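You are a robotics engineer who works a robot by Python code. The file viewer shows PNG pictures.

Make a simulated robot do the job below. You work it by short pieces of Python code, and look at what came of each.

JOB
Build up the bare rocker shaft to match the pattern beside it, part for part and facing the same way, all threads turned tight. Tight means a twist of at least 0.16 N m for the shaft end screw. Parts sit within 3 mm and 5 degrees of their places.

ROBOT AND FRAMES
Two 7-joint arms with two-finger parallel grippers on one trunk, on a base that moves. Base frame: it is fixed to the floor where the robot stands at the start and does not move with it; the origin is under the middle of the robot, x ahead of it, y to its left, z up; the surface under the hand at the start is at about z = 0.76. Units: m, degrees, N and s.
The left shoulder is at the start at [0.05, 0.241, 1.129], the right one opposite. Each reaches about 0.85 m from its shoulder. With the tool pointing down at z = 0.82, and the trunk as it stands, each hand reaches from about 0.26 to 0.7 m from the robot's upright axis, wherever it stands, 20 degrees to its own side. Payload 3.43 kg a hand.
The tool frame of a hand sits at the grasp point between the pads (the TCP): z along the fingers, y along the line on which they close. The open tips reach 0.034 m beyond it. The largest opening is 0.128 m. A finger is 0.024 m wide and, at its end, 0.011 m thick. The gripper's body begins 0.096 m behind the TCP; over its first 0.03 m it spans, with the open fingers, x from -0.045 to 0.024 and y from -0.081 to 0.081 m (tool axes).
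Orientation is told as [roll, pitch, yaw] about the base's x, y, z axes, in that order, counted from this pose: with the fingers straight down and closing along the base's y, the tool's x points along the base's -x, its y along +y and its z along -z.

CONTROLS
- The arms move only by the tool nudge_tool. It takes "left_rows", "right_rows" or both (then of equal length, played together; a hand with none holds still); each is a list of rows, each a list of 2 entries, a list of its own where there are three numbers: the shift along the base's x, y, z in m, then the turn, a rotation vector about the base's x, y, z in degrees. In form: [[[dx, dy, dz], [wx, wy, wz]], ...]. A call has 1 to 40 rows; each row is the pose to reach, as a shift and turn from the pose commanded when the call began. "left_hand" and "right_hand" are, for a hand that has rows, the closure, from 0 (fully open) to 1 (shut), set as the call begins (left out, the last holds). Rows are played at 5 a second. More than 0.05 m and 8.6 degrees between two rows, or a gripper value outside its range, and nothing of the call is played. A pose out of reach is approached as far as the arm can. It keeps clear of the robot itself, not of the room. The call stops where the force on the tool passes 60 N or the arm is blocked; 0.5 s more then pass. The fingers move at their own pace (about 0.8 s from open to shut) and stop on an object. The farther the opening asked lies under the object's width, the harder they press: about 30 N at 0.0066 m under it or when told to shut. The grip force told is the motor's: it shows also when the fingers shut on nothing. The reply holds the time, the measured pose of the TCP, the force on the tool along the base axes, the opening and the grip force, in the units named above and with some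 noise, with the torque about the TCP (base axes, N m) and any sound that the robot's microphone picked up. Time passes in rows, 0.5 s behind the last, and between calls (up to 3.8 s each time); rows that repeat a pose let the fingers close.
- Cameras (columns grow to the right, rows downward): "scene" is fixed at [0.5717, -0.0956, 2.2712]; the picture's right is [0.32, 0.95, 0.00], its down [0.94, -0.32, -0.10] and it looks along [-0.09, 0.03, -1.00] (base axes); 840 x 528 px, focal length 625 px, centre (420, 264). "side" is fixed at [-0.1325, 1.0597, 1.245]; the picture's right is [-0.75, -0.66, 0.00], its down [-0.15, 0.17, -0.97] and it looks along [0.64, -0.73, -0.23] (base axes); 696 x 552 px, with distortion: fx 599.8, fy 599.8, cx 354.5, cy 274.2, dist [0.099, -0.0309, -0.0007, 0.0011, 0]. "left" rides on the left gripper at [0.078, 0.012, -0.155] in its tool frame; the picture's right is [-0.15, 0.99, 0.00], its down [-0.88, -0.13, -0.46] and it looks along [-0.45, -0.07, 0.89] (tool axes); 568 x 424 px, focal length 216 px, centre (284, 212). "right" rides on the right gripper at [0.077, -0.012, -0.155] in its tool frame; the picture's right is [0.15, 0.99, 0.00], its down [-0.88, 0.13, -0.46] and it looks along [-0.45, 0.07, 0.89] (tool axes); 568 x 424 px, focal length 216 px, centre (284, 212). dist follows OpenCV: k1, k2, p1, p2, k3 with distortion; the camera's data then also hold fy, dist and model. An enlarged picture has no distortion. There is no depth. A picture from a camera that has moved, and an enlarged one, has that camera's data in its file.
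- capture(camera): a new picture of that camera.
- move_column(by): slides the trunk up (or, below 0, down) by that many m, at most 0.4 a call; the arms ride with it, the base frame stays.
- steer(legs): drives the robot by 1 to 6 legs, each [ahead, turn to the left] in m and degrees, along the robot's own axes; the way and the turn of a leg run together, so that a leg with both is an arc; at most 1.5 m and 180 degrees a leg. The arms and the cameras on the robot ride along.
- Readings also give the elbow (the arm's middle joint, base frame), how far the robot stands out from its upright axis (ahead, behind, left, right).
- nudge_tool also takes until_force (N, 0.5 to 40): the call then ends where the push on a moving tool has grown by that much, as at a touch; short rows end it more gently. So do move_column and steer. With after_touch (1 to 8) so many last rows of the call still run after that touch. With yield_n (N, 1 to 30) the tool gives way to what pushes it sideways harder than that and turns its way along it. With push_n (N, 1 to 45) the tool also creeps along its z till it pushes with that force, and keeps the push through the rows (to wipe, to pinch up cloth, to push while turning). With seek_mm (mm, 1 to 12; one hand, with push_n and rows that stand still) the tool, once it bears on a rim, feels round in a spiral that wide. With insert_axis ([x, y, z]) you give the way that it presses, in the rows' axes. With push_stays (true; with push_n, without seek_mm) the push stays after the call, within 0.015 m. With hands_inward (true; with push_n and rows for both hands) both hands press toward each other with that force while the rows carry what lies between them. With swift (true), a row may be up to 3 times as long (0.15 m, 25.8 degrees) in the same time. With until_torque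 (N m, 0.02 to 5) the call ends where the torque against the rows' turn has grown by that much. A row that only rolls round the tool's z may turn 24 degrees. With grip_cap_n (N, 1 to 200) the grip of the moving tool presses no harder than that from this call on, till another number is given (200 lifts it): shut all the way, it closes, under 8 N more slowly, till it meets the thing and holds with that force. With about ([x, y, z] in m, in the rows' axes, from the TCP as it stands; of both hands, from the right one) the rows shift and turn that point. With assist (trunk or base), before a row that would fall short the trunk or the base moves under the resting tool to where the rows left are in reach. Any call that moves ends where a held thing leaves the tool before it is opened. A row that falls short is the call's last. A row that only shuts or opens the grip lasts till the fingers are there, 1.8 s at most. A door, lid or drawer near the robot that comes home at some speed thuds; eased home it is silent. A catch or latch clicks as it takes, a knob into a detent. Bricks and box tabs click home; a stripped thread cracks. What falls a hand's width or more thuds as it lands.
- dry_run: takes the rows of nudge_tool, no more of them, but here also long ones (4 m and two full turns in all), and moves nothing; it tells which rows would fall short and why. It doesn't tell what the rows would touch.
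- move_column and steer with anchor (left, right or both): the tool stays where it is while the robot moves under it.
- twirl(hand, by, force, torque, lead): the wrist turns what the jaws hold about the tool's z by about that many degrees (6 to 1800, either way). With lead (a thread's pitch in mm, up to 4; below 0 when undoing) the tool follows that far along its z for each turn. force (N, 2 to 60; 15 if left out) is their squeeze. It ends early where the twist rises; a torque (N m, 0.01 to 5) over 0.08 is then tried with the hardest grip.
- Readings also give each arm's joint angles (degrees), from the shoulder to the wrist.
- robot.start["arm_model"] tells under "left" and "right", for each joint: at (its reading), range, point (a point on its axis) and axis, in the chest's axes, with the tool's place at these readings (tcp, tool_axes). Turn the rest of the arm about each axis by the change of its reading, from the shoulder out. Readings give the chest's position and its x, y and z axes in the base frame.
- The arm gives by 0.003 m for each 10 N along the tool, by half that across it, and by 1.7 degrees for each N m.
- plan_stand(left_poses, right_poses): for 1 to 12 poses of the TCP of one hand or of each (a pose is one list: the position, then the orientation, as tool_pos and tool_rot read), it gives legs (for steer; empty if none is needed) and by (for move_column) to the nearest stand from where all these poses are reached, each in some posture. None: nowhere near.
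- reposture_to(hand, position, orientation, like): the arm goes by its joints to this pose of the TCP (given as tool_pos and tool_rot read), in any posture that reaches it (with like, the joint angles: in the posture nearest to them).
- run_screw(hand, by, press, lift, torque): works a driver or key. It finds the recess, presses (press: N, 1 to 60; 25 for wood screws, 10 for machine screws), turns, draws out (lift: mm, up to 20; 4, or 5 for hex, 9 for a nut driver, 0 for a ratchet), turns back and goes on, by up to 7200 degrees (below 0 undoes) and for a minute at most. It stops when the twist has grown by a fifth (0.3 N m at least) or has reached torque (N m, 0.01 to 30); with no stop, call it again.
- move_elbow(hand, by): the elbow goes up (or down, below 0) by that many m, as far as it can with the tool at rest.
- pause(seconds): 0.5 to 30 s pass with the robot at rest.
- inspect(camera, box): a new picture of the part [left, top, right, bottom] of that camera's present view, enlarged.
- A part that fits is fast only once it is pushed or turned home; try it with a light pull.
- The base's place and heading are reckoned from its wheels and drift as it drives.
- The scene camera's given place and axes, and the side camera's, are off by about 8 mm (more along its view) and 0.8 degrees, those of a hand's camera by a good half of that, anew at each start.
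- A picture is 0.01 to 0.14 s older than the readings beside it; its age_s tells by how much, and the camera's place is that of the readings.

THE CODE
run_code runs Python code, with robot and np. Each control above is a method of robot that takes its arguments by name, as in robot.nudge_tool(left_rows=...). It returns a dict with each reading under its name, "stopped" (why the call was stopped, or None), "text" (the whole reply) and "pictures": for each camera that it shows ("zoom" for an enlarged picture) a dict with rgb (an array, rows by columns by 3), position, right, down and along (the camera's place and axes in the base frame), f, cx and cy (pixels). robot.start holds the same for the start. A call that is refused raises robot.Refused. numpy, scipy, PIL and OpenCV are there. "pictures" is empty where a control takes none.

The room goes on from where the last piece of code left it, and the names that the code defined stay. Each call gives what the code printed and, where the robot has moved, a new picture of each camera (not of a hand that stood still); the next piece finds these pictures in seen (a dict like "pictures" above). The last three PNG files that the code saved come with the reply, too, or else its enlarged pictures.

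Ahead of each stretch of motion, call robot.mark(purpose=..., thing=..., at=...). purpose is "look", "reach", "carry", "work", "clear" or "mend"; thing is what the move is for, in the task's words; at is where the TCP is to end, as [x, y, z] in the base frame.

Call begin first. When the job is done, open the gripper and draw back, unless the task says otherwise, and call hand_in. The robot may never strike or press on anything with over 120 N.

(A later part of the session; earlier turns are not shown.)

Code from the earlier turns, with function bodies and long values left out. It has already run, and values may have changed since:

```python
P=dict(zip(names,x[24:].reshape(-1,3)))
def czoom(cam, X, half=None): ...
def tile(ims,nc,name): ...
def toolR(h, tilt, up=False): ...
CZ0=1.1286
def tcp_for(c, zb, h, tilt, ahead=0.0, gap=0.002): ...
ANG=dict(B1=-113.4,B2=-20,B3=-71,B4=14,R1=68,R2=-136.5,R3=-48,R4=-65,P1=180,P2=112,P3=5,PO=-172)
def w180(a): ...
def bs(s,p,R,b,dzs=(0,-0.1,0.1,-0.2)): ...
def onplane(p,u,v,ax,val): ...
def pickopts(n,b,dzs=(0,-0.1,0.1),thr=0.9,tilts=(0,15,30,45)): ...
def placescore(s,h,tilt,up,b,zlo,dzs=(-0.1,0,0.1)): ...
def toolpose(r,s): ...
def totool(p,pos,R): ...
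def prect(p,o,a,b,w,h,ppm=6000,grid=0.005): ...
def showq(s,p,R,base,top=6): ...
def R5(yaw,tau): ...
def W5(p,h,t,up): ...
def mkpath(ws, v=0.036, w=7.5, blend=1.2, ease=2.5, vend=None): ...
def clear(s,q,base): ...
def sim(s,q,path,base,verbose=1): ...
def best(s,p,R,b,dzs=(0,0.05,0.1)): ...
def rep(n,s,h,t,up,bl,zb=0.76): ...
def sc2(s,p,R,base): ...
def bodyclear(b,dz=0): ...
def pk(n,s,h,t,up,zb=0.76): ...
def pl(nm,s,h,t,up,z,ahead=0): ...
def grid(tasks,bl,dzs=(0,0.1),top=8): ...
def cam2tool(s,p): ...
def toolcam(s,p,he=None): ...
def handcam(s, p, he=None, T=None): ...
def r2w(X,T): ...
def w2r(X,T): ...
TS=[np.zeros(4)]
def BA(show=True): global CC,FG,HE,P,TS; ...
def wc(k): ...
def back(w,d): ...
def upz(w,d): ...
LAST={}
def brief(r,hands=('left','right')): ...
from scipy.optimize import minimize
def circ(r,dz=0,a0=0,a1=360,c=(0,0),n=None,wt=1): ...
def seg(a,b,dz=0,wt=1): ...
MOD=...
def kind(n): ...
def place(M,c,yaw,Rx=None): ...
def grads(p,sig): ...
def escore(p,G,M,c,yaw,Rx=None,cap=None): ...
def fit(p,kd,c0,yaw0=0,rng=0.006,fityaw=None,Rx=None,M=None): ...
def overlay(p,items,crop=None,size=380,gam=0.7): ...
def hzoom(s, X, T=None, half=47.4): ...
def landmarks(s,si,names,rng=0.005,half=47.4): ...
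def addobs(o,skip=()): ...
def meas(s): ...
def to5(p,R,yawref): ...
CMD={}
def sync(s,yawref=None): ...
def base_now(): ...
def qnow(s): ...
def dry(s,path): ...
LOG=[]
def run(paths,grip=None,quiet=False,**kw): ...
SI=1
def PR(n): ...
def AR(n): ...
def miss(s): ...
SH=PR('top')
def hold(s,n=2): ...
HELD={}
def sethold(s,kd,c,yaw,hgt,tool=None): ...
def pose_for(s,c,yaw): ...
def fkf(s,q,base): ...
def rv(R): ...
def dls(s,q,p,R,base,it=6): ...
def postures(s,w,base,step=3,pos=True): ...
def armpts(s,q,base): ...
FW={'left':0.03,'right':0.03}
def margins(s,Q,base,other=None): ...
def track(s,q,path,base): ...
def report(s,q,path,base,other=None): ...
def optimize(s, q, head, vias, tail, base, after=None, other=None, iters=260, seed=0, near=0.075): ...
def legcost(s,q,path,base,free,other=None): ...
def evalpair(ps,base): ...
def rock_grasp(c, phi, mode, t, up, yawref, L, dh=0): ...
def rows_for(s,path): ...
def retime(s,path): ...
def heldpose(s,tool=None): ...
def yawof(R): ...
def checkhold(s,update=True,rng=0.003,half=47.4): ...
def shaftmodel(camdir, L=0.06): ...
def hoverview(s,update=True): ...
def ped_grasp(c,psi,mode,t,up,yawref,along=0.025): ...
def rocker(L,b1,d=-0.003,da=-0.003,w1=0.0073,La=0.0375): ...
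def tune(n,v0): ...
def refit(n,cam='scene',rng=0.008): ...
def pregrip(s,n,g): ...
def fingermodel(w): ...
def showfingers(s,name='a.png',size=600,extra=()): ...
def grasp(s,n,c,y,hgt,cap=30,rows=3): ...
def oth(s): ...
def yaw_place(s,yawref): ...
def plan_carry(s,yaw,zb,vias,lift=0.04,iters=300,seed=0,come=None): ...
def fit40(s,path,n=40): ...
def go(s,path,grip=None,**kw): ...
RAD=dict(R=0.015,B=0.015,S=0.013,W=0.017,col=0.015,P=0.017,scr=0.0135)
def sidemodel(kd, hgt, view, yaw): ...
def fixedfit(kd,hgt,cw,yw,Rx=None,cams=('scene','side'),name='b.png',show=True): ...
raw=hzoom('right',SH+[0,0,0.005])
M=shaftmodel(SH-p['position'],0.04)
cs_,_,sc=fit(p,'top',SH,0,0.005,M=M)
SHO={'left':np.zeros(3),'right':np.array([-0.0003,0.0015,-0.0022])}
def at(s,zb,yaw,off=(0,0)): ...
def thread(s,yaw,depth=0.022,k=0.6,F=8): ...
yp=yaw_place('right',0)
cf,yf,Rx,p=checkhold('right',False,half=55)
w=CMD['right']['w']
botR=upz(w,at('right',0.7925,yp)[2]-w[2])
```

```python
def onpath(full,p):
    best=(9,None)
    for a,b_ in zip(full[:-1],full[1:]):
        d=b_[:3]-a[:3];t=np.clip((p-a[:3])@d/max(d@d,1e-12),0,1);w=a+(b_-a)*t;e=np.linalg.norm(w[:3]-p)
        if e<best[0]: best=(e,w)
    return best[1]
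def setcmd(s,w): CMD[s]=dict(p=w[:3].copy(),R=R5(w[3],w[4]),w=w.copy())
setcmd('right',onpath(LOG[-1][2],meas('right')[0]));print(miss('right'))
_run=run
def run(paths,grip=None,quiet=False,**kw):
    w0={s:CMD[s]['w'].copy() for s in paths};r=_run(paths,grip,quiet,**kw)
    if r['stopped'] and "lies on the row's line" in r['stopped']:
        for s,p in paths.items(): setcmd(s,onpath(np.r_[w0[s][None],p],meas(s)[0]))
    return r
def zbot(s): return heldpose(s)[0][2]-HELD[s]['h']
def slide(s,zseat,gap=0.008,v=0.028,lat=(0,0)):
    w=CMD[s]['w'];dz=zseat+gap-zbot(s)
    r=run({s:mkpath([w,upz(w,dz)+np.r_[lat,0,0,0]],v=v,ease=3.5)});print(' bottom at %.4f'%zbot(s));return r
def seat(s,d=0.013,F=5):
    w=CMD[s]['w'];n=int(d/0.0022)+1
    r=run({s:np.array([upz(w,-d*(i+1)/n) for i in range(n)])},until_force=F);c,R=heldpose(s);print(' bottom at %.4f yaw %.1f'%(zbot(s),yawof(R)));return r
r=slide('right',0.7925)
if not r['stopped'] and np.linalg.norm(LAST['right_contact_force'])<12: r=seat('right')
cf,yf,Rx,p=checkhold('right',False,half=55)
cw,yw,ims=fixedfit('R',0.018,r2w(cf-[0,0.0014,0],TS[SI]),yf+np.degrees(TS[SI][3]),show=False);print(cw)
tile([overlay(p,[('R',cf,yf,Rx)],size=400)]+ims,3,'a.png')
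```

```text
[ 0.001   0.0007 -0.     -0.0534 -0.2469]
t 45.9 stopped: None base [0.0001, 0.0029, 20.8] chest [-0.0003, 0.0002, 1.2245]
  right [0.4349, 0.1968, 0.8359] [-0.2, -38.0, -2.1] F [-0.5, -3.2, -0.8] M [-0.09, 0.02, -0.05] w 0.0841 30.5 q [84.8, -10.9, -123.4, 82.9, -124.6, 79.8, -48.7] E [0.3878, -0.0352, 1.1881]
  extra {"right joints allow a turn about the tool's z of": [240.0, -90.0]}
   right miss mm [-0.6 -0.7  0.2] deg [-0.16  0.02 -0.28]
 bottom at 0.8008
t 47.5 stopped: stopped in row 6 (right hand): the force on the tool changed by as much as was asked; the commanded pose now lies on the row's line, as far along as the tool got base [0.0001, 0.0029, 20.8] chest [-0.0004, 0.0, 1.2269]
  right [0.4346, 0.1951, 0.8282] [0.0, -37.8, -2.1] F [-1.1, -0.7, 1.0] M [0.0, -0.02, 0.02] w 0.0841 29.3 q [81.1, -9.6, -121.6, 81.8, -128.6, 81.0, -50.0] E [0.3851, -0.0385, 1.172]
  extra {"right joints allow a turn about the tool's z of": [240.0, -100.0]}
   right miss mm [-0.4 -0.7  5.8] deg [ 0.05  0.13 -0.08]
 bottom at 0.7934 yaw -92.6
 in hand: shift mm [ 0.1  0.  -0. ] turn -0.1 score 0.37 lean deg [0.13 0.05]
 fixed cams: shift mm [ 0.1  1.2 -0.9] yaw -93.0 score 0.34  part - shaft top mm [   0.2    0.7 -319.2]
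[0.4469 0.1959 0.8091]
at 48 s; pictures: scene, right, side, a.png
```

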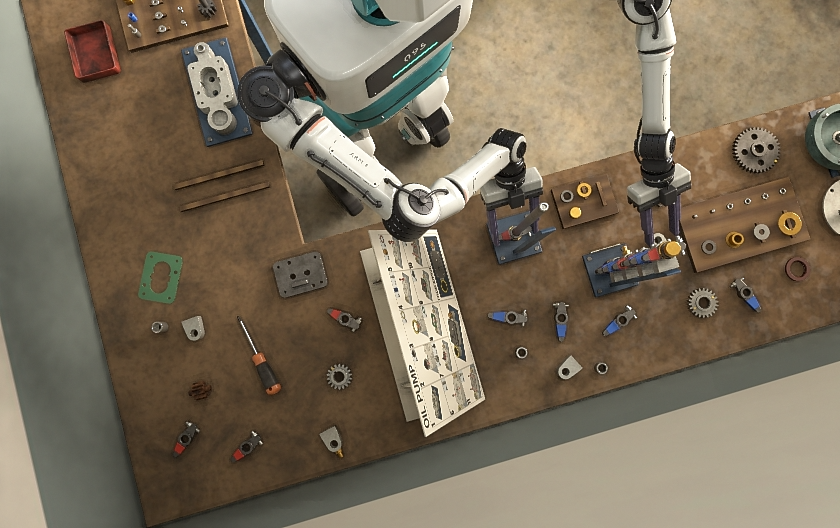

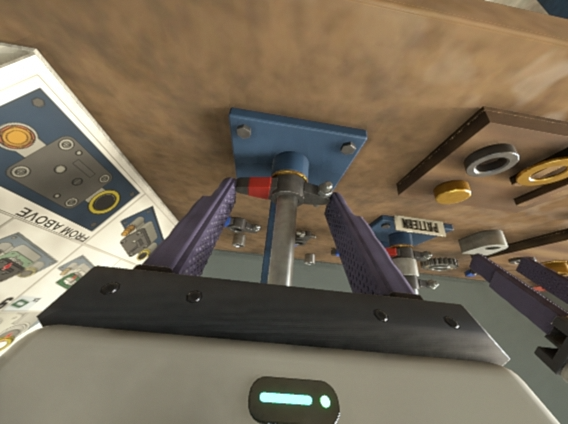

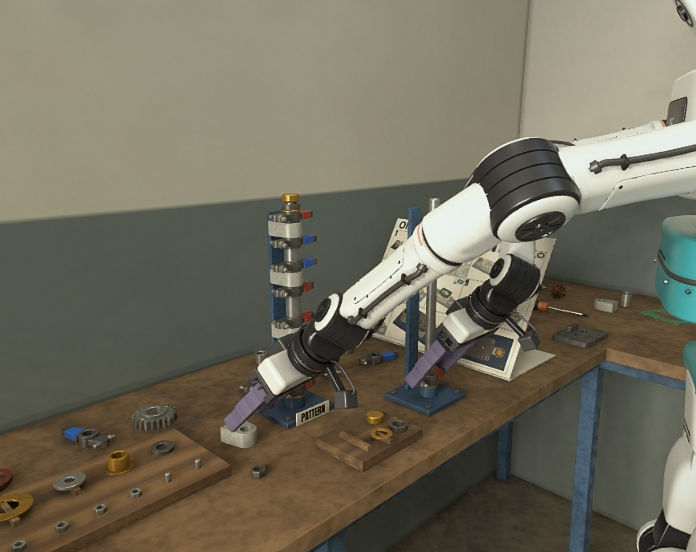

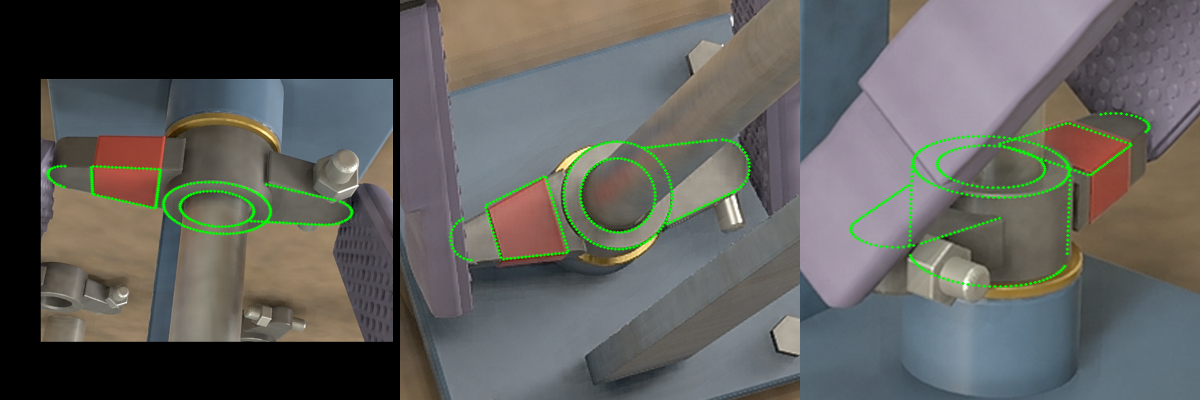

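```python
def opt_pk(n,s,hs,ts,zb=0.76,ahead=0): return (n,s,[[(tcp_for(P[n],zb,h,t,ahead),toolR(h,t,up))] for h in hs for t,up in ts])
def opt_pl(nm,s,hs,ts,z,ahead=0): return (nm,s,[[(tcp_for(SH,zz,h,t,ahead),toolR(h,t,up)) for zz in(z,(z+1.14)/2,1.14)] for h in hs for t,up in ts])
def grid2(tasks,bl,dzs=(0,0.09),top=8):
    out=[]
    for b in bl:
      for dz in dzs:
        base=(b[0],b[1],b[2],CZ0+dz)
        v=[max(min(sc2(s,p,R,base) for p,R in ps) for ps in opts) for n,s,opts in tasks]
        out.append((min(min(v),bodyclear(b,dz)/0.025)+0.3*np.mean(v),b,dz,v,bodyclear(b,dz)))
    out.sort(key=lambda a:-a[0]);print([t[0] for t in tasks])
    for o in out[:top]: print(o[1],o[2],np.round(o[3],1),'body %.3f'%o[4])
TD=[(38,0)];TB=[(38,0),(44,1)]
BL=[(x,y,h) for x in(0.07,0.1,0.13) for y in(-0.02,0.01,0.04) for h in(15,22,29,36)]
grid2([opt_pk('S1','right',(0,15),TD),opt_pl('S5','right',(20,40,60,80),TD,0.853),opt_pk('B2','right',(70,),TD),opt_pl('EE6','right',(-2.7,),TD,0.875),opt_pk('PO','right',(8,),TD,ahead=-0.03),opt_pl('PObk','right',(177.3,),TB,0.893,-0.03),
  opt_pk('R2','right',(43.5,),TD),opt_pl('HS8','right',(87.3,),TD,0.917),opt_pk('SL','right',(-60,0),TD),opt_pk('R4','right',(25,),TD),opt_pk('P1','right',(180,),[(40,0),(40,1)],ahead=0.025),opt_pl('Pfr','right',(-2.7,),[(40,0),(40,1)],0.99,0.025)],BL,top=10)
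BL=[(x,y,h) for x in(0.07,0.1,0.13) for y in(0.01,) for h in(-20,-10,0,10)]
grid2([opt_pk('B4','left',(14,),[(44,1)]),opt_pk('B4','left',(14,),[(52,1)]),opt_pl('HS4','left',(-92.7,),[(44,1)],0.835)],BL,top=14)
```

```text
['S1', 'S5', 'B2', 'EE6', 'PO', 'PObk', 'R2', 'HS8', 'SL', 'R4', 'P1', 'Pfr']
(0.07, -0.02, 29) 0.09 [ 1.5  1.7  1.7  1.5  1.9  1.  -1.   1.8  1.9  1.9  1.9  1.8] body 0.136
(0.1, -0.02, 29) 0.09 [ 1.6  1.6  1.8  1.3  1.9  1.4 -1.   1.7  1.9  1.9  1.9  1.5] body 0.106
(0.1, 0.01, 29) 0.09 [ 1.7  1.6  1.9  1.2  1.9  1.5 -1.   1.2  1.9  1.9  1.9  1.8] body 0.109
(0.1, 0.01, 22) 0.09 [ 1.6  1.6  1.8  1.1  1.9  1.3 -1.   1.8  1.9  1.9  1.9  1.3] body 0.113
(0.13, 0.01, 22) 0.09 [ 1.6  1.2  1.8  0.8  1.9  1.4 -1.   1.4  1.9  1.9  1.9  1. ] body 0.084
(0.13, -0.02, 22) 0.09 [ 1.6  1.7  1.7  0.5  1.9  1.4 -1.   1.8  1.5  1.9  1.9  0.7] body 0.081
(0.13, 0.01, 15) 0.09 [ 1.6  1.7  1.7  0.4  1.9  1.1 -1.   1.8  1.9  1.9  1.9  0.6] body 0.089
(0.07, 0.01, 29) 0.09 [ 1.6  1.6  1.8  1.5  1.9  1.3 -1.   1.6  1.9 -1.   1.9  1.9] body 0.139
(0.1, -0.02, 36) 0.09 [ 1.6  1.6  1.9  1.2 -1.   1.6 -1.   1.1  1.9  1.9  1.9  1.9] body 0.102
(0.07, -0.02, 22) 0.09 [ 1.5  1.7  1.6  1.1  1.9 -1.  -1.   1.8  1.9  1.9  1.9  1.3] body 0.141
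['B4', 'B4', 'HS4']
(0.07, 0.01, -10) 0 [1.9 1.9 1.7] body 0.132
(0.1, 0.01, 0) 0 [1.9 1.9 1.7] body 0.113
(0.13, 0.01, 0) 0 [1.9 1.9 1.7] body 0.095
(0.07, 0.01, -20) 0 [ 1.9  1.9 -1. ] body 0.128
(0.1, 0.01, -20) 0 [ 1.9  1.9 -1. ] body 0.109
(0.1, 0.01, -20) 0.09 [ 1.9  1.9 -1. ] body 0.132
(0.1, 0.01, -10) 0 [ 1.9  1.9 -1. ] body 0.112
(0.13, 0.01, -20) 0 [ 1.9  1.9 -1. ] body 0.092
(0.13, 0.01, -20) 0.09 [ 1.9  1.9 -1. ] body 0.104
(0.13, 0.01, -10) 0 [ 1.9  1.9 -1. ] body 0.096
(0.13, 0.01, -10) 0.09 [ 1.9  1.9 -1. ] body 0.103
(0.13, 0.01, 10) 0 [-1.   1.9  1.7] body 0.091
(0.13, 0.01, 0) 0.09 [-1.   1.9  1.6] body 0.099
(0.1, 0.01, -10) 0.09 [-1.   1.9 -1. ] body 0.132
at 48 s; pictures: none, as the robot has not moved
```

```python
def plan_free(s,head,vias,tail,after=None,iters=200,seed=0,base=None,q=None):
    b=base or base_now();q=qnow(s) if q is None else q
    p,V,c=optimize(s,q,head,vias,tail,b,after=after,other=oth(s),iters=iters,seed=seed);print(' cost %.1f'%c,V.round(3).tolist())
    report(s,q,p if after is None else np.r_[p,after],b,oth(s));return p
wr=CMD['right']['w'];FW['right']=0.06;park=np.r_[0.45,-0.04,1.2,10,38]
pa=plan_free('right',[wr,back(wr,0.07)],[[0.37,0.14,1.02,3,38]],[park],iters=120)
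print((pa[:8]-wr).round(3))
pa=np.r_[hold('right',3),pa];d=dry('right',pa);print(d)
if d.startswith('every'):
    robot.mark(purpose='clear',thing='red rocker',at=park[:3].tolist())
    r=go('right',pa,0.102)
    P['s2']=np.r_[P['top'][:2],0.8092];cw,yw,ims=fixedfit('R',0.018,P['s2'],-93,name='a.png')
```

```text
cost 3.1 [[0.34, 0.18, 1.012, 6.734, 36.847]]
 n=17 err 0.0001 jm [51. 13. 26.  9. 36. 14. 84.] dq 7 end [119.  50. -82. 134. -94. 101. -88.] E [ 0.39 -0.35  1.34] {'h_shaft': (0.029, 0), 'f_shaft': (0.032, 1), 'f_post': (0.04, 0), 'f_table': (0.041, 0)}
[[-0.004  0.     0.006  0.049 -0.006]
 [-0.017  0.     0.023  0.236 -0.031]
 [-0.036 -0.001  0.051  0.869 -0.114]
 [-0.053 -0.004  0.082  2.198 -0.287]
 [-0.067 -0.008  0.114  4.068 -0.529]
 [-0.078 -0.015  0.145  6.042 -0.769]
 [-0.084 -0.026  0.175  7.674 -0.924]
 [-0.081 -0.044  0.2    8.735 -0.948]]
every row is in reach
t 52.5 stopped: None base [0.0001, 0.0029, 20.8] chest [-0.0001, 0.0002, 1.2271]
  right [0.4503, -0.0393, 1.2001] [0.3, -37.9, 9.5] F [-0.6, 0.3, -1.1] M [-0.02, -0.03, -0.01] w 0.1019 0.1 q [123.4, 50.1, -86.9, 133.9, -92.5, 98.3, -87.5] E [0.3785, -0.3545, 1.3458]
  extra {"right joints allow a turn about the tool's z of": [260.0, -80.0]}
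   right miss mm [ 0.3 -0.4  1.1] deg [ 0.28  0.2  -0.3 ]
 fixed cams: shift mm [0.3 0.5 0.6] yaw -93.0 score 0.41  part - shaft top mm [   0.3    0.5 -318.5]
at 53 s; pictures: scene, right, side, a.png
```

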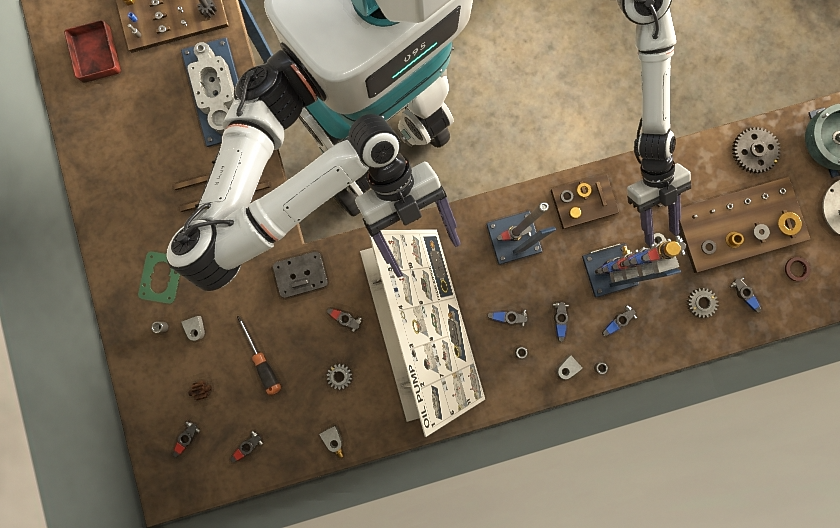

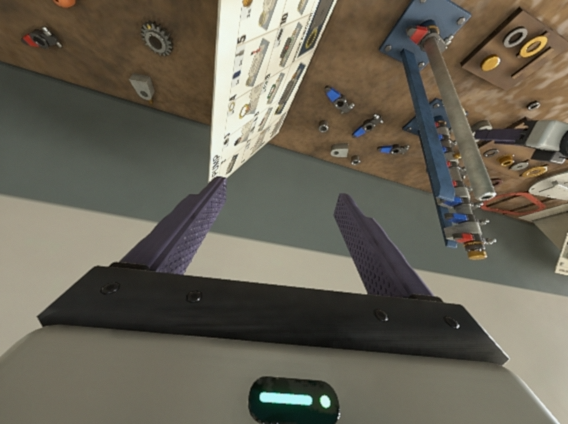

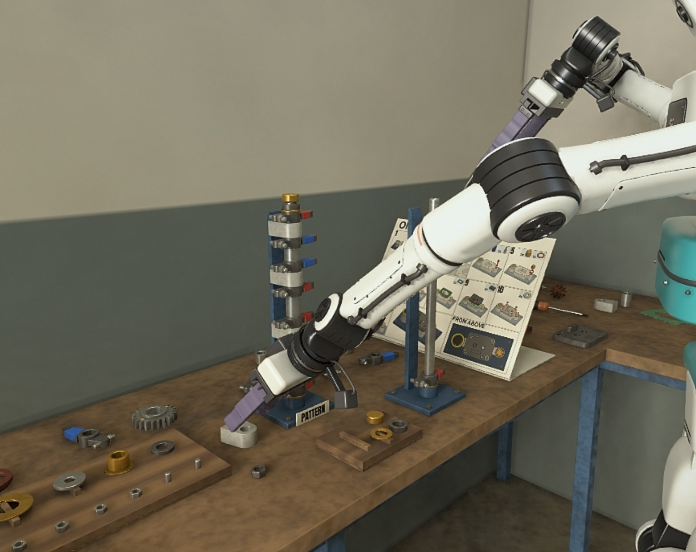

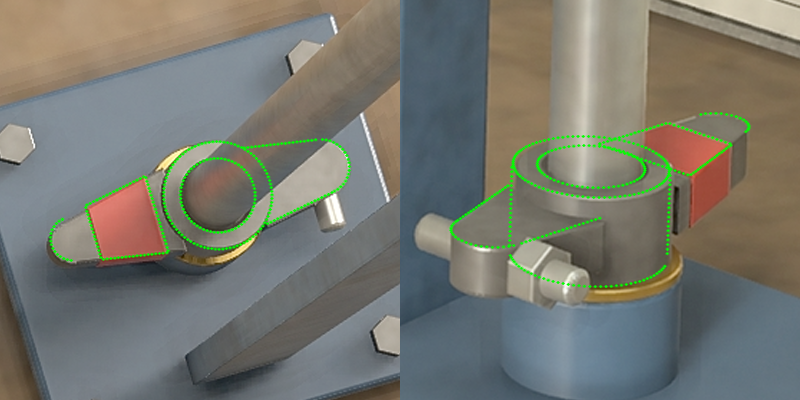

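```python
print(miss('left'))
def look(s,n,rng=0.006,half=55):
    y0=AR(n) if n in ANG else 0;p=handcam(s,hzoom(s,PR(n),None,half));c,y,sc=fit(p,kind(n),PR(n),y0,rng)
    print(' ',n,'seen vs map mm',((c-PR(n))*1000).round(1),'yaw %+.1f'%(y-y0),'score %.2f'%sc);tile([overlay(p,[(kind(n),c,y)],size=360)],1,'b.png');return c,y
def approach(s,g,via=None,v=0.02):
    w=CMD[s]['w'];p=mkpath([w]+([] if via is None else list(via))+[back(g,0.014),g],v=[v]*(1+(0 if via is None else len(via)))+[0.007],blend=0.7,ease=1.5)
    p=np.r_[p,p[-1:]];report(s,qnow(s),p,base_now());return p
c,y=look('left','P3')
gP=ped_grasp((c+PR('P3'))/2,(y+AR('P3'))/2,0,45,0,0);FW['left']=0.035
p=approach('left',gP);d=dry('left',p);print(d)
if d.startswith('every') and np.linalg.norm(c-PR('P3'))<0.005:
    robot.mark(purpose='reach',thing='pedestal',at=gP[:3].round(4).tolist())
    r=go('left',p);c,y=pregrip('left','P3',gP)
```

```text
[-0.0005  0.0015 -0.0007 -0.07   -0.2015]
  P3 seen vs map mm [1.1 0.1 0. ] yaw +0.7 score 0.68
 n=7 err 0.0015 jm [ 86.  42.   0.  39.  13. 106.  40.] dq 31 end [  80.   19. -147.   41. -151.   -5.  -76.] E [0.2  0.43 1.16] {'h_pattern': (0.022, 5), 'f_pattern': (0.035, 2), 'f_table': (0.003, 5)}
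every row is in reach
t 54.7 stopped: None base [0.0001, 0.0029, 20.8] chest [-0.0002, 0.0002, 1.2268]
  left [0.5818, 0.523, 0.7937] [0.0, -44.8, 7.0] F [-0.2, -0.5, 0.0] M [0.01, -0.02, 0.04] w 0.0538 0.1 q [79.1, 19.0, -147.9, 39.3, -150.4, -6.4, -75.8] E [0.2006, 0.4296, 1.1556]
  extra {"left joints allow a turn about the tool's z of": [100.0, -250.0]}
   left miss mm [-2.1  2.7 -1.9] deg [-0.01  0.21 -0.19]
 seen vs map mm [0.8 1.5 0. ] yaw 0.4 score 0.57  hand vs plan [-2.1  2.7 -1.9] [-0.2 -0.2]
at 55 s; pictures: scene, left, side, b.png, a.png
```

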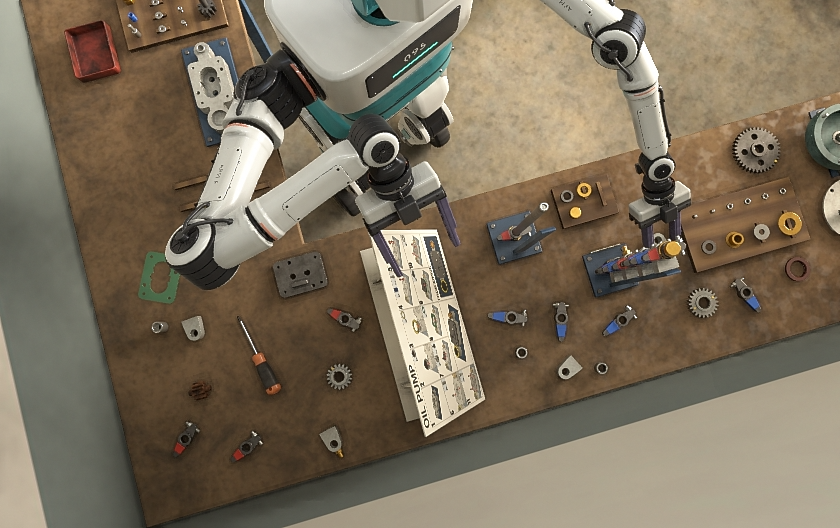

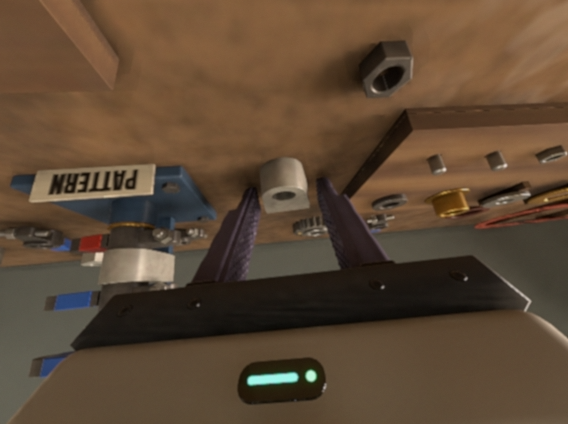

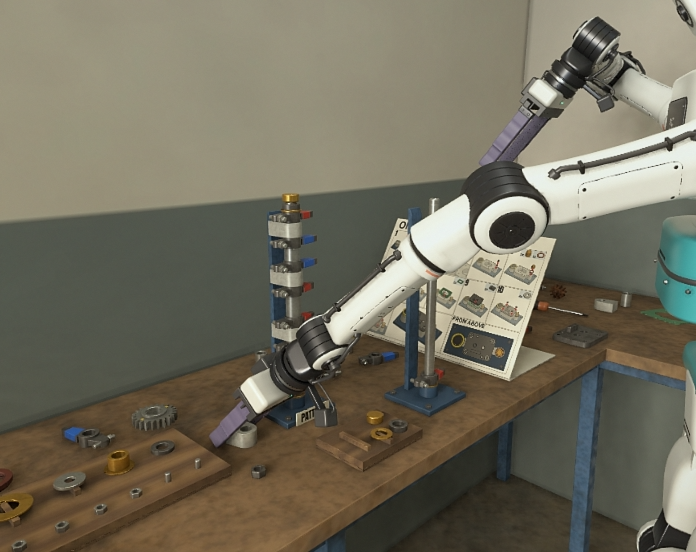

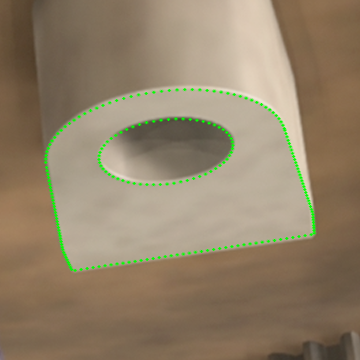

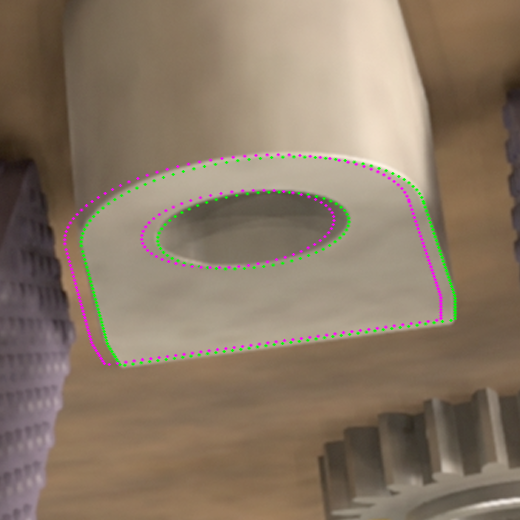

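```python
grasp('left','P3',c,y,0.024)
print(miss('left'))
yp=yaw_place('left',0);print(yp)
pb,bot=plan_carry('left',yp,0.811,[[0.47,0.5,0.92,5,45],[0.42,0.36,1.12,0,45]],lift=0.035,iters=250)
print(dry('left',np.r_[pb,mkpath([pb[-1],bot])]))
```

```text
t 55.8 stopped: None base [0.0001, 0.0029, 20.8] chest [-0.0003, 0.0002, 1.2268]
  left [0.582, 0.5232, 0.794] [0.0, -44.8, 7.1] F [0.2, 1.2, -0.1] M [-0.01, 0.03, 0.01] w 0.0394 29.6 q [79.1, 19.0, -147.9, 39.2, -150.5, -6.4, -75.6] E [0.2006, 0.4296, 1.1556]
  extra {"left joints allow a turn about the tool's z of": [100.0, -250.0]}
   left miss mm [-2.   2.8 -1.7] deg [-0.04  0.21 -0.13]
 on closing moved mm [-0.8  0.7  0. ] turn 1.6 score 0.60
 cl mm [12.7 -0.9  1.3] tau 44.79 dyaw -1.77
[-0.002   0.0028 -0.0017 -0.1257 -0.212 ]
-4.323000038642618
 cost 9.6 [[0.438, 0.532, 1.001, 51.862, 59.04], [0.448, 0.429, 1.126, 37.16, 53.594]]
 n=22 err 0.0005 jm [37. 43.  0. 22.  8. 42. 58.] dq 12 end [ 130.   30. -110.  118. -102.   55. -108.] E [0.11 0.45 1.4 ] {'f_shaft': (0.025, 20), 'f_post': (0.037, 21), 'h_pattern': (0.023, 0), 'f_pattern': (0.037, 0), 'f_table': (0.009, 0)}
 n=12 err 0.0028 jm [40. 45. 20. 22.  0. 60. 65.] dq 8 end [  79.   25. -119.  108. -164.   54.  -85.] E [0.18 0.45 1.16] {'h_shaft': (0.023, 11), 'f_shaft': (0.009, 3), 'f_post': (0.007, 11)}
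 lowest near the shaft 0.000
left hand would fall short: row 34 (row 34: joint 5 at its end (1 is at the shoulder); short by 0.005 m and 0.0 degrees; another posture of the arm reaches the last pose; with assist the robot looks for a place from which the rows are in reach)
at 56 s; pictures: scene, left, side, a.png
```

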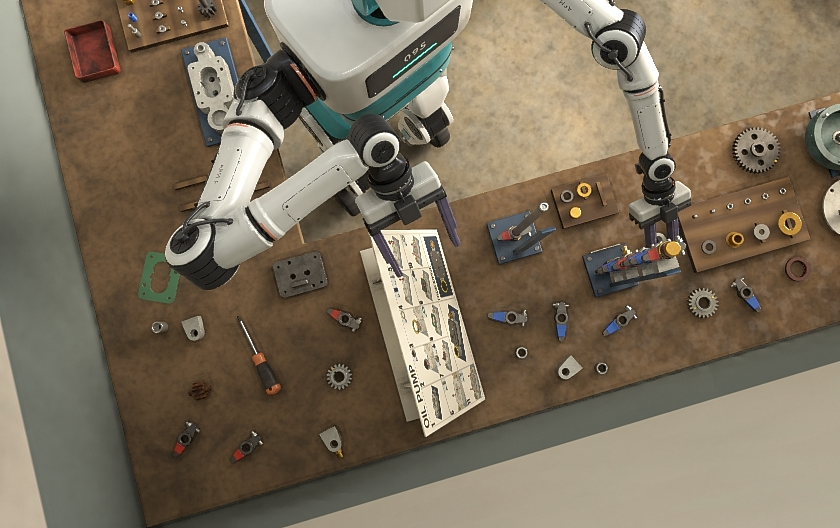

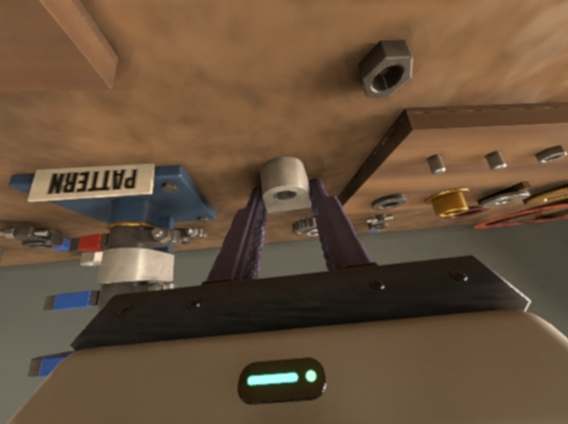

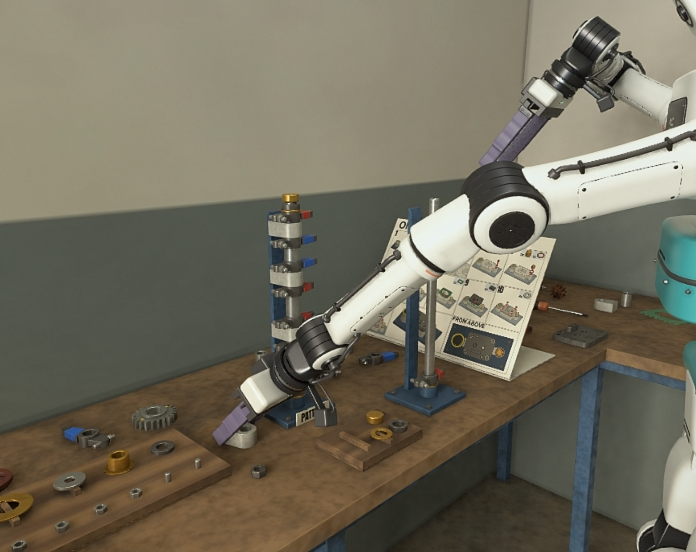

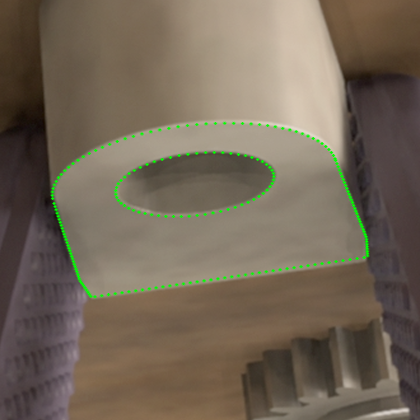

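```python
pb,bot=plan_carry('left',yp,0.885,[[0.47,0.5,0.93,8,45],[0.43,0.37,1.12,2,45]],lift=0.035,iters=200)
d=dry('left',np.r_[pb,mkpath([pb[-1],bot])]);print(d)
if d.startswith('every'):
    robot.mark(purpose='carry',thing='pedestal',at=at('left',0.811,yp)[:3].round(4).tolist())
    r=go('left',np.r_[pb,pb[-1:],pb[-1:]])
    def hover(s,update=True,cams=('scene','side')):
        cf,yf,Rx,p=checkhold(s,update,half=55);H=HELD[s];T=TS[SI]
        cw,yw,ims=fixedfit(H['kind'],H['h'],r2w(cf-SHO[s],T),yf+np.degrees(T[3]),Rx,cams,show=False)
        off=cf-w2r(cw,T);print(' arm offset by fixed cams mm',(off*1000).round(1),' in-hand yaw (world) %.1f'%(yf+np.degrees(T[3])))
        p2=handcam(s,hzoom(s,SH+[0,0,0.0]));M=shaftmodel(SH-p2['position'],0.04);c2,_,sc=fit(p2,'top',SH+[0,0,off[2]],0,0.006,M=M)
        print(' arm offset by hand cam mm',((c2-SH)*1000).round(1),'score %.2f'%sc)
        tile([overlay(p,[(H['kind'],cf,yf,Rx)],size=400),overlay(p2,[(M,c2,0)],size=400)]+ims,4,'a.png')
        return off,c2-SH
    o1,o2=hover('left')
```

```text
cost 7.8 [[0.481, 0.55, 1.03, 51.89, 62.78], [0.459, 0.437, 1.082, 37.246, 44.804]]
 n=22 err 0.0006 jm [36. 43.  0. 25.  9. 48. 58.] dq 11 end [ 131.   30. -111.  118. -101.   54. -108.] E [0.11 0.45 1.41] {'f_shaft': (0.025, 20), 'f_post': (0.037, 21), 'h_pattern': (0.023, 0), 'f_pattern': (0.036, 0), 'f_table': (0.01, 0)}
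 n=10 err 0.0002 jm [39. 46. 21. 22. 10. 62. 65.] dq 8 end [  97.   23. -126.  116. -154.   53.  -78.] E [0.2  0.45 1.25] {'h_shaft': (0.025, 8), 'f_shaft': (0.009, 3), 'f_post': (0.007, 8)}
 lowest near the shaft 0.000
every row is in reach
t 60.7 stopped: None base [0.0001, 0.0029, 20.8] chest [-0.0002, 0.0002, 1.2268]
  left [0.4547, 0.2031, 1.1735] [0.2, -44.7, -4.7] F [-0.2, 0.2, -0.7] M [-0.02, -0.01, 0.0] w 0.0394 29.3 q [116.0, 33.2, -95.6, 118.1, -107.4, 66.6, -112.4] E [0.1345, 0.4741, 1.342]
  extra {"left joints allow a turn about the tool's z of": [60.0, -310.0]}
   left miss mm [ 0.8  1.9 -2.7] deg [ 0.14 -0.03 -0.23]
 in hand: shift mm [-0.3  0.  -0. ] turn -0.1 score 0.68 lean deg [-0.03 -0.15]
 fixed cams: shift mm [-2.5  0.8  2.2] yaw -3.7 score 0.55  part - shaft top mm [-1.9  2.7 35.5]
 arm offset by fixed cams mm [ 2.5 -0.8 -2.2]  in-hand yaw (world) -3.1
 arm offset by hand cam mm [ 2.1  0.1 -2.2] score 0.49
at 61 s; pictures: scene, left, side, a.png
```

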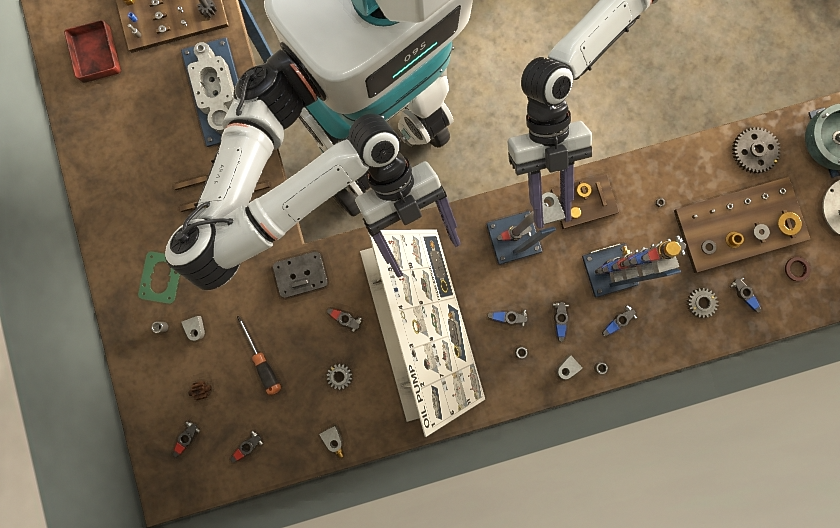

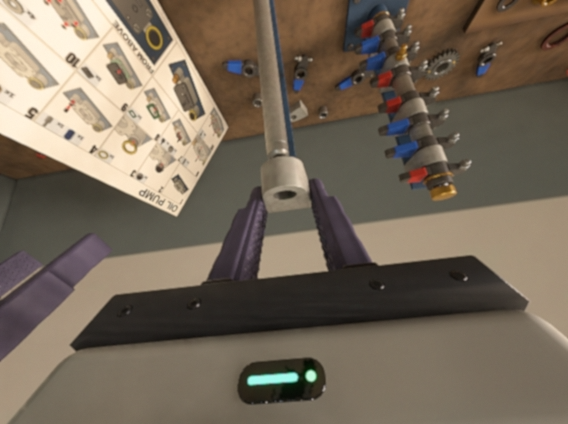

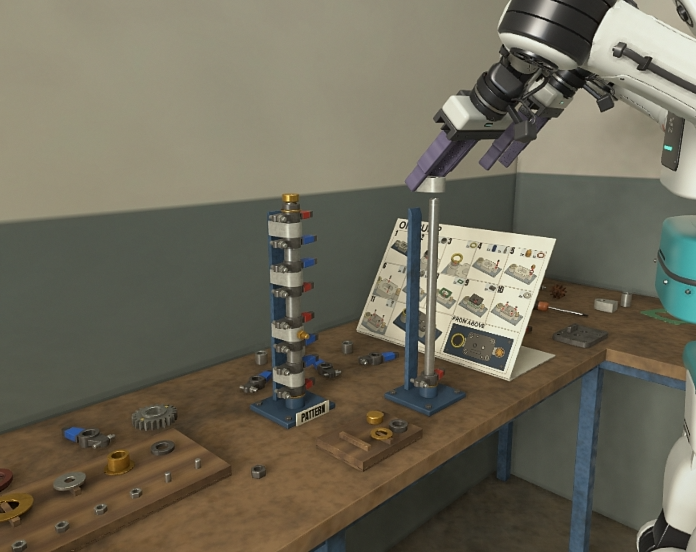

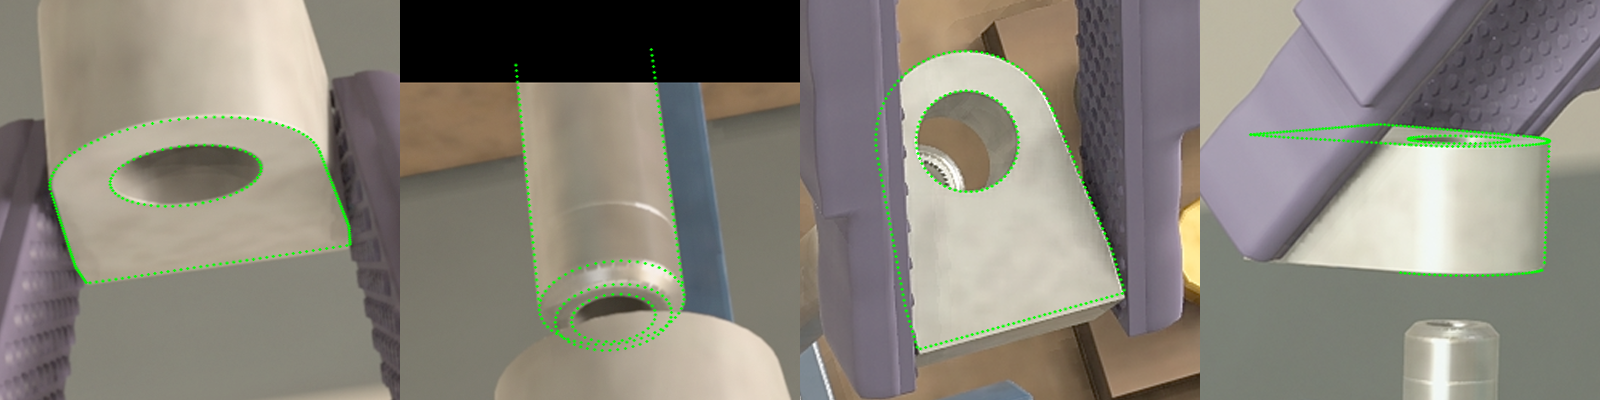

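```python
def thread(s,yaw,depth=0.022,k=0.85,F=10):
    m=miss(s);m[3:]*=0.6
    w1=at(s,SH[2]+0.006,yaw)-k*m;w2=at(s,SH[2]-depth,yaw)-k*m
    p=np.r_[mkpath([CMD[s]['w'],w1],v=0.006,blend=0,ease=0.5),mkpath([w1,w2],v=0.005,blend=0,ease=0.5)]
    r=run({s:p},until_force=F)
    c,R=heldpose(s);print(' part - shaft mm',((c-SH-SHO[s])*1000).round(1),'yaw %.1f'%yawof(R));return r
SHO['left']=np.array([0.0023,-0.0005,-0.0022])
yp=yaw_place('left',0)+0.3
r=thread('left',yp,depth=0.04)
cf,yf,Rx,p=checkhold('left',False,half=55);cw,yw,ims=fixedfit('P',0.024,r2w(cf-SHO['left'],TS[SI]),yf+np.degrees(TS[SI][3]),Rx,name='a.png')
w=CMD['left']['w'];print(dry('left',mkpath([w,upz(w,0.885-zbot('left'))])),dry('left',mkpath([w,upz(w,0.806-zbot('left'))])))
```

```text
t 62.9 stopped: stopped in row 8 (left hand): the force on the tool changed by as much as was asked; the commanded pose now lies on the row's line, as far along as the tool got base [0.0001, 0.0029, 20.8] chest [-0.0003, 0.0001, 1.2267]
  left [0.4559, 0.2002, 1.1519] [0.3, -44.8, -4.2] F [-0.2, 0.4, -0.8] M [-0.05, 0.01, -0.03] w 0.0394 30.3 q [113.8, 32.4, -97.1, 119.2, -111.6, 66.3, -109.1] E [0.1424, 0.4726, 1.3394]
  extra {"left joints allow a turn about the tool's z of": [70.0, -320.0]}
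   left miss mm [-0.6  1.3 28.4] deg [ 0.2   0.02 -0.04]
 part - shaft mm [-1.2 -0.2 14.6] yaw -2.2
 in hand: shift mm [ 1.5  0.  -0. ] turn -0.3 score 0.74 lean deg [ 0.03 -0.21]
 fixed cams: shift mm [ 0.2  0.6 -0.2] yaw -3.3 score 0.45  part - shaft top mm [ 0.5  0.3 14.5]
every row is in reach every row is in reach
at 63 s; pictures: scene, left, side, a.png
```

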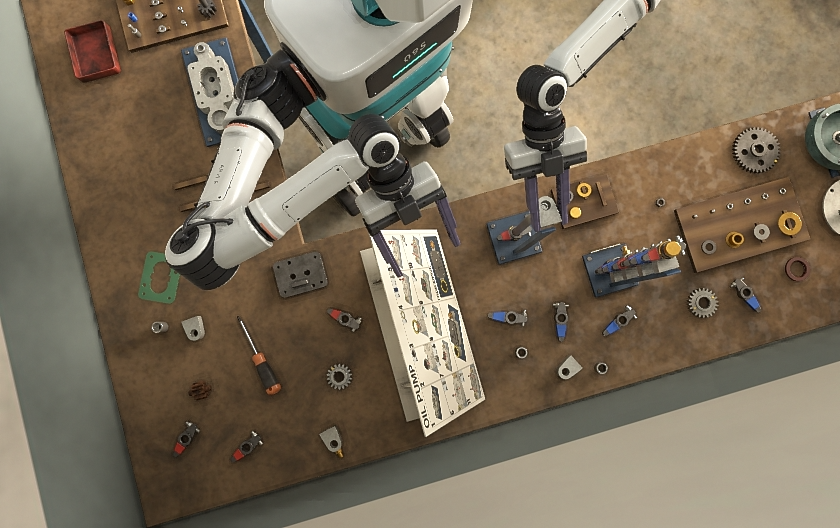

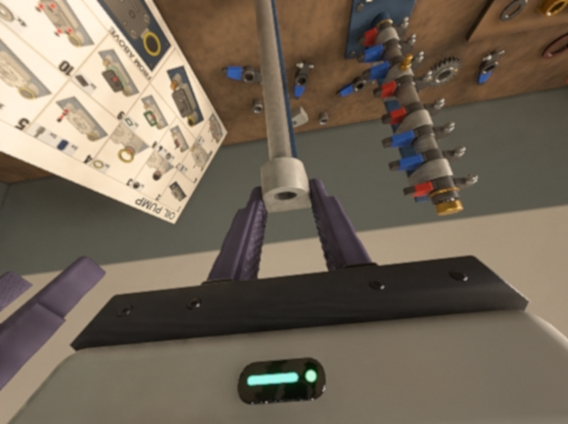

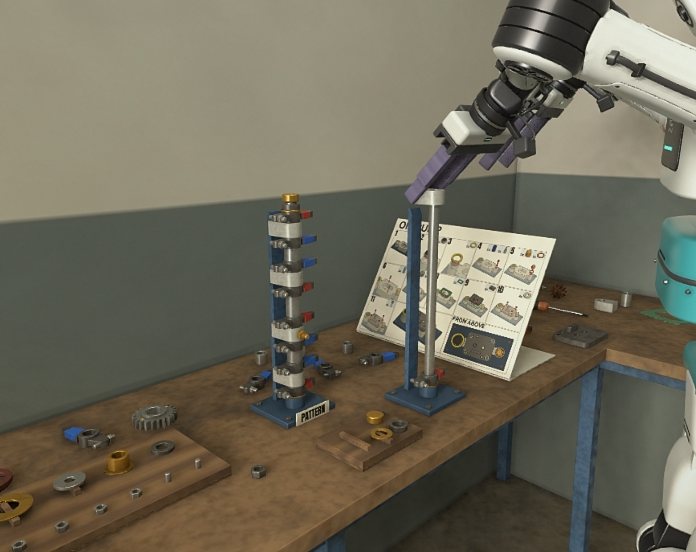

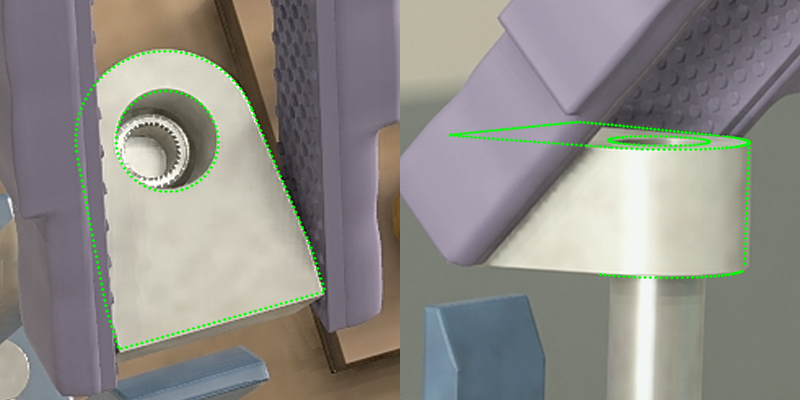

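```python
checkhold('left',True,half=55)
def slide(s,zseat,gap=0.007,v=0.028,lat=(0,0),slow=0.0):
    w=CMD[s]['w'];dz=zseat+gap-zbot(s);e=upz(w,dz)+np.r_[lat,0,0,0]
    p=mkpath([w,upz(w,-slow),e],v=[0.009,v],ease=2.5,blend=1) if slow and -dz>slow+0.02 else mkpath([w,e],v=v if -dz>0.06 else 0.012,ease=3.5)
    r=run({s:p});print(' bottom at %.4f'%zbot(s));return r
def seated(s,cams=('scene','side')):
    cf,yf,Rx,p=checkhold(s,False,half=55);H=HELD[s]
    cw,yw,ims=fixedfit(H['kind'],H['h'],r2w(cf-SHO[s],TS[SI]),yf+np.degrees(TS[SI][3]),None,cams,show=False);print(' top z (world) %.4f'%cw[2])
    tile([overlay(p,[(H['kind'],cf,yf,Rx)],size=400)]+ims,3,'a.png')
r=slide('left',0.811-0.002,slow=0.03)
if not r['stopped'] and np.linalg.norm(LAST['left_contact_force'])<12: r=seat('left')
seated('left')
```

```text
in hand: shift mm [ 1.5 -0.  -0. ] turn -0.3 score 0.74 lean deg [ 0.03 -0.21]
t 66.0 stopped: stopped in row 12 (left hand): the force on the tool passed its limit at 95 N (the readings are from after the stop); the commanded pose is now the measured one base [0.0001, 0.0029, 20.8] chest [-0.001, -0.0005, 1.2316]
  left [0.4556, 0.2008, 1.0113] [0.9, -50.5, -4.0] F [-5.3, 0.8, 3.1] M [-0.14, -0.28, 0.06] w 0.0278 30.0 q [93.8, 31.6, -108.6, 123.9, -150.0, 64.2, -91.4] E [0.1645, 0.4777, 1.2444]
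  extra {"left joints allow a turn about the tool's z of": [130.0, -310.0], 'stops so far': '1, the hardest at 95 N'}
   left miss mm [ -3.3   1.1 161.7] deg [ 0.14 -5.82  0.45]
 bottom at 0.9770
 in hand: shift mm [ 4.4 -2.4  0.4] turn -2.0 score 0.20 lean deg [-5.8  -0.18]
 fixed cams: shift mm [-2.1 -2.6  1.2] yaw 2.4 score 0.10  part - shaft top mm [   0.7   -5.5 -124.8]
 top z (world) 1.0035
at 66 s; hardest force stop 95 N; pictures: scene, right, left, side, a.png
```

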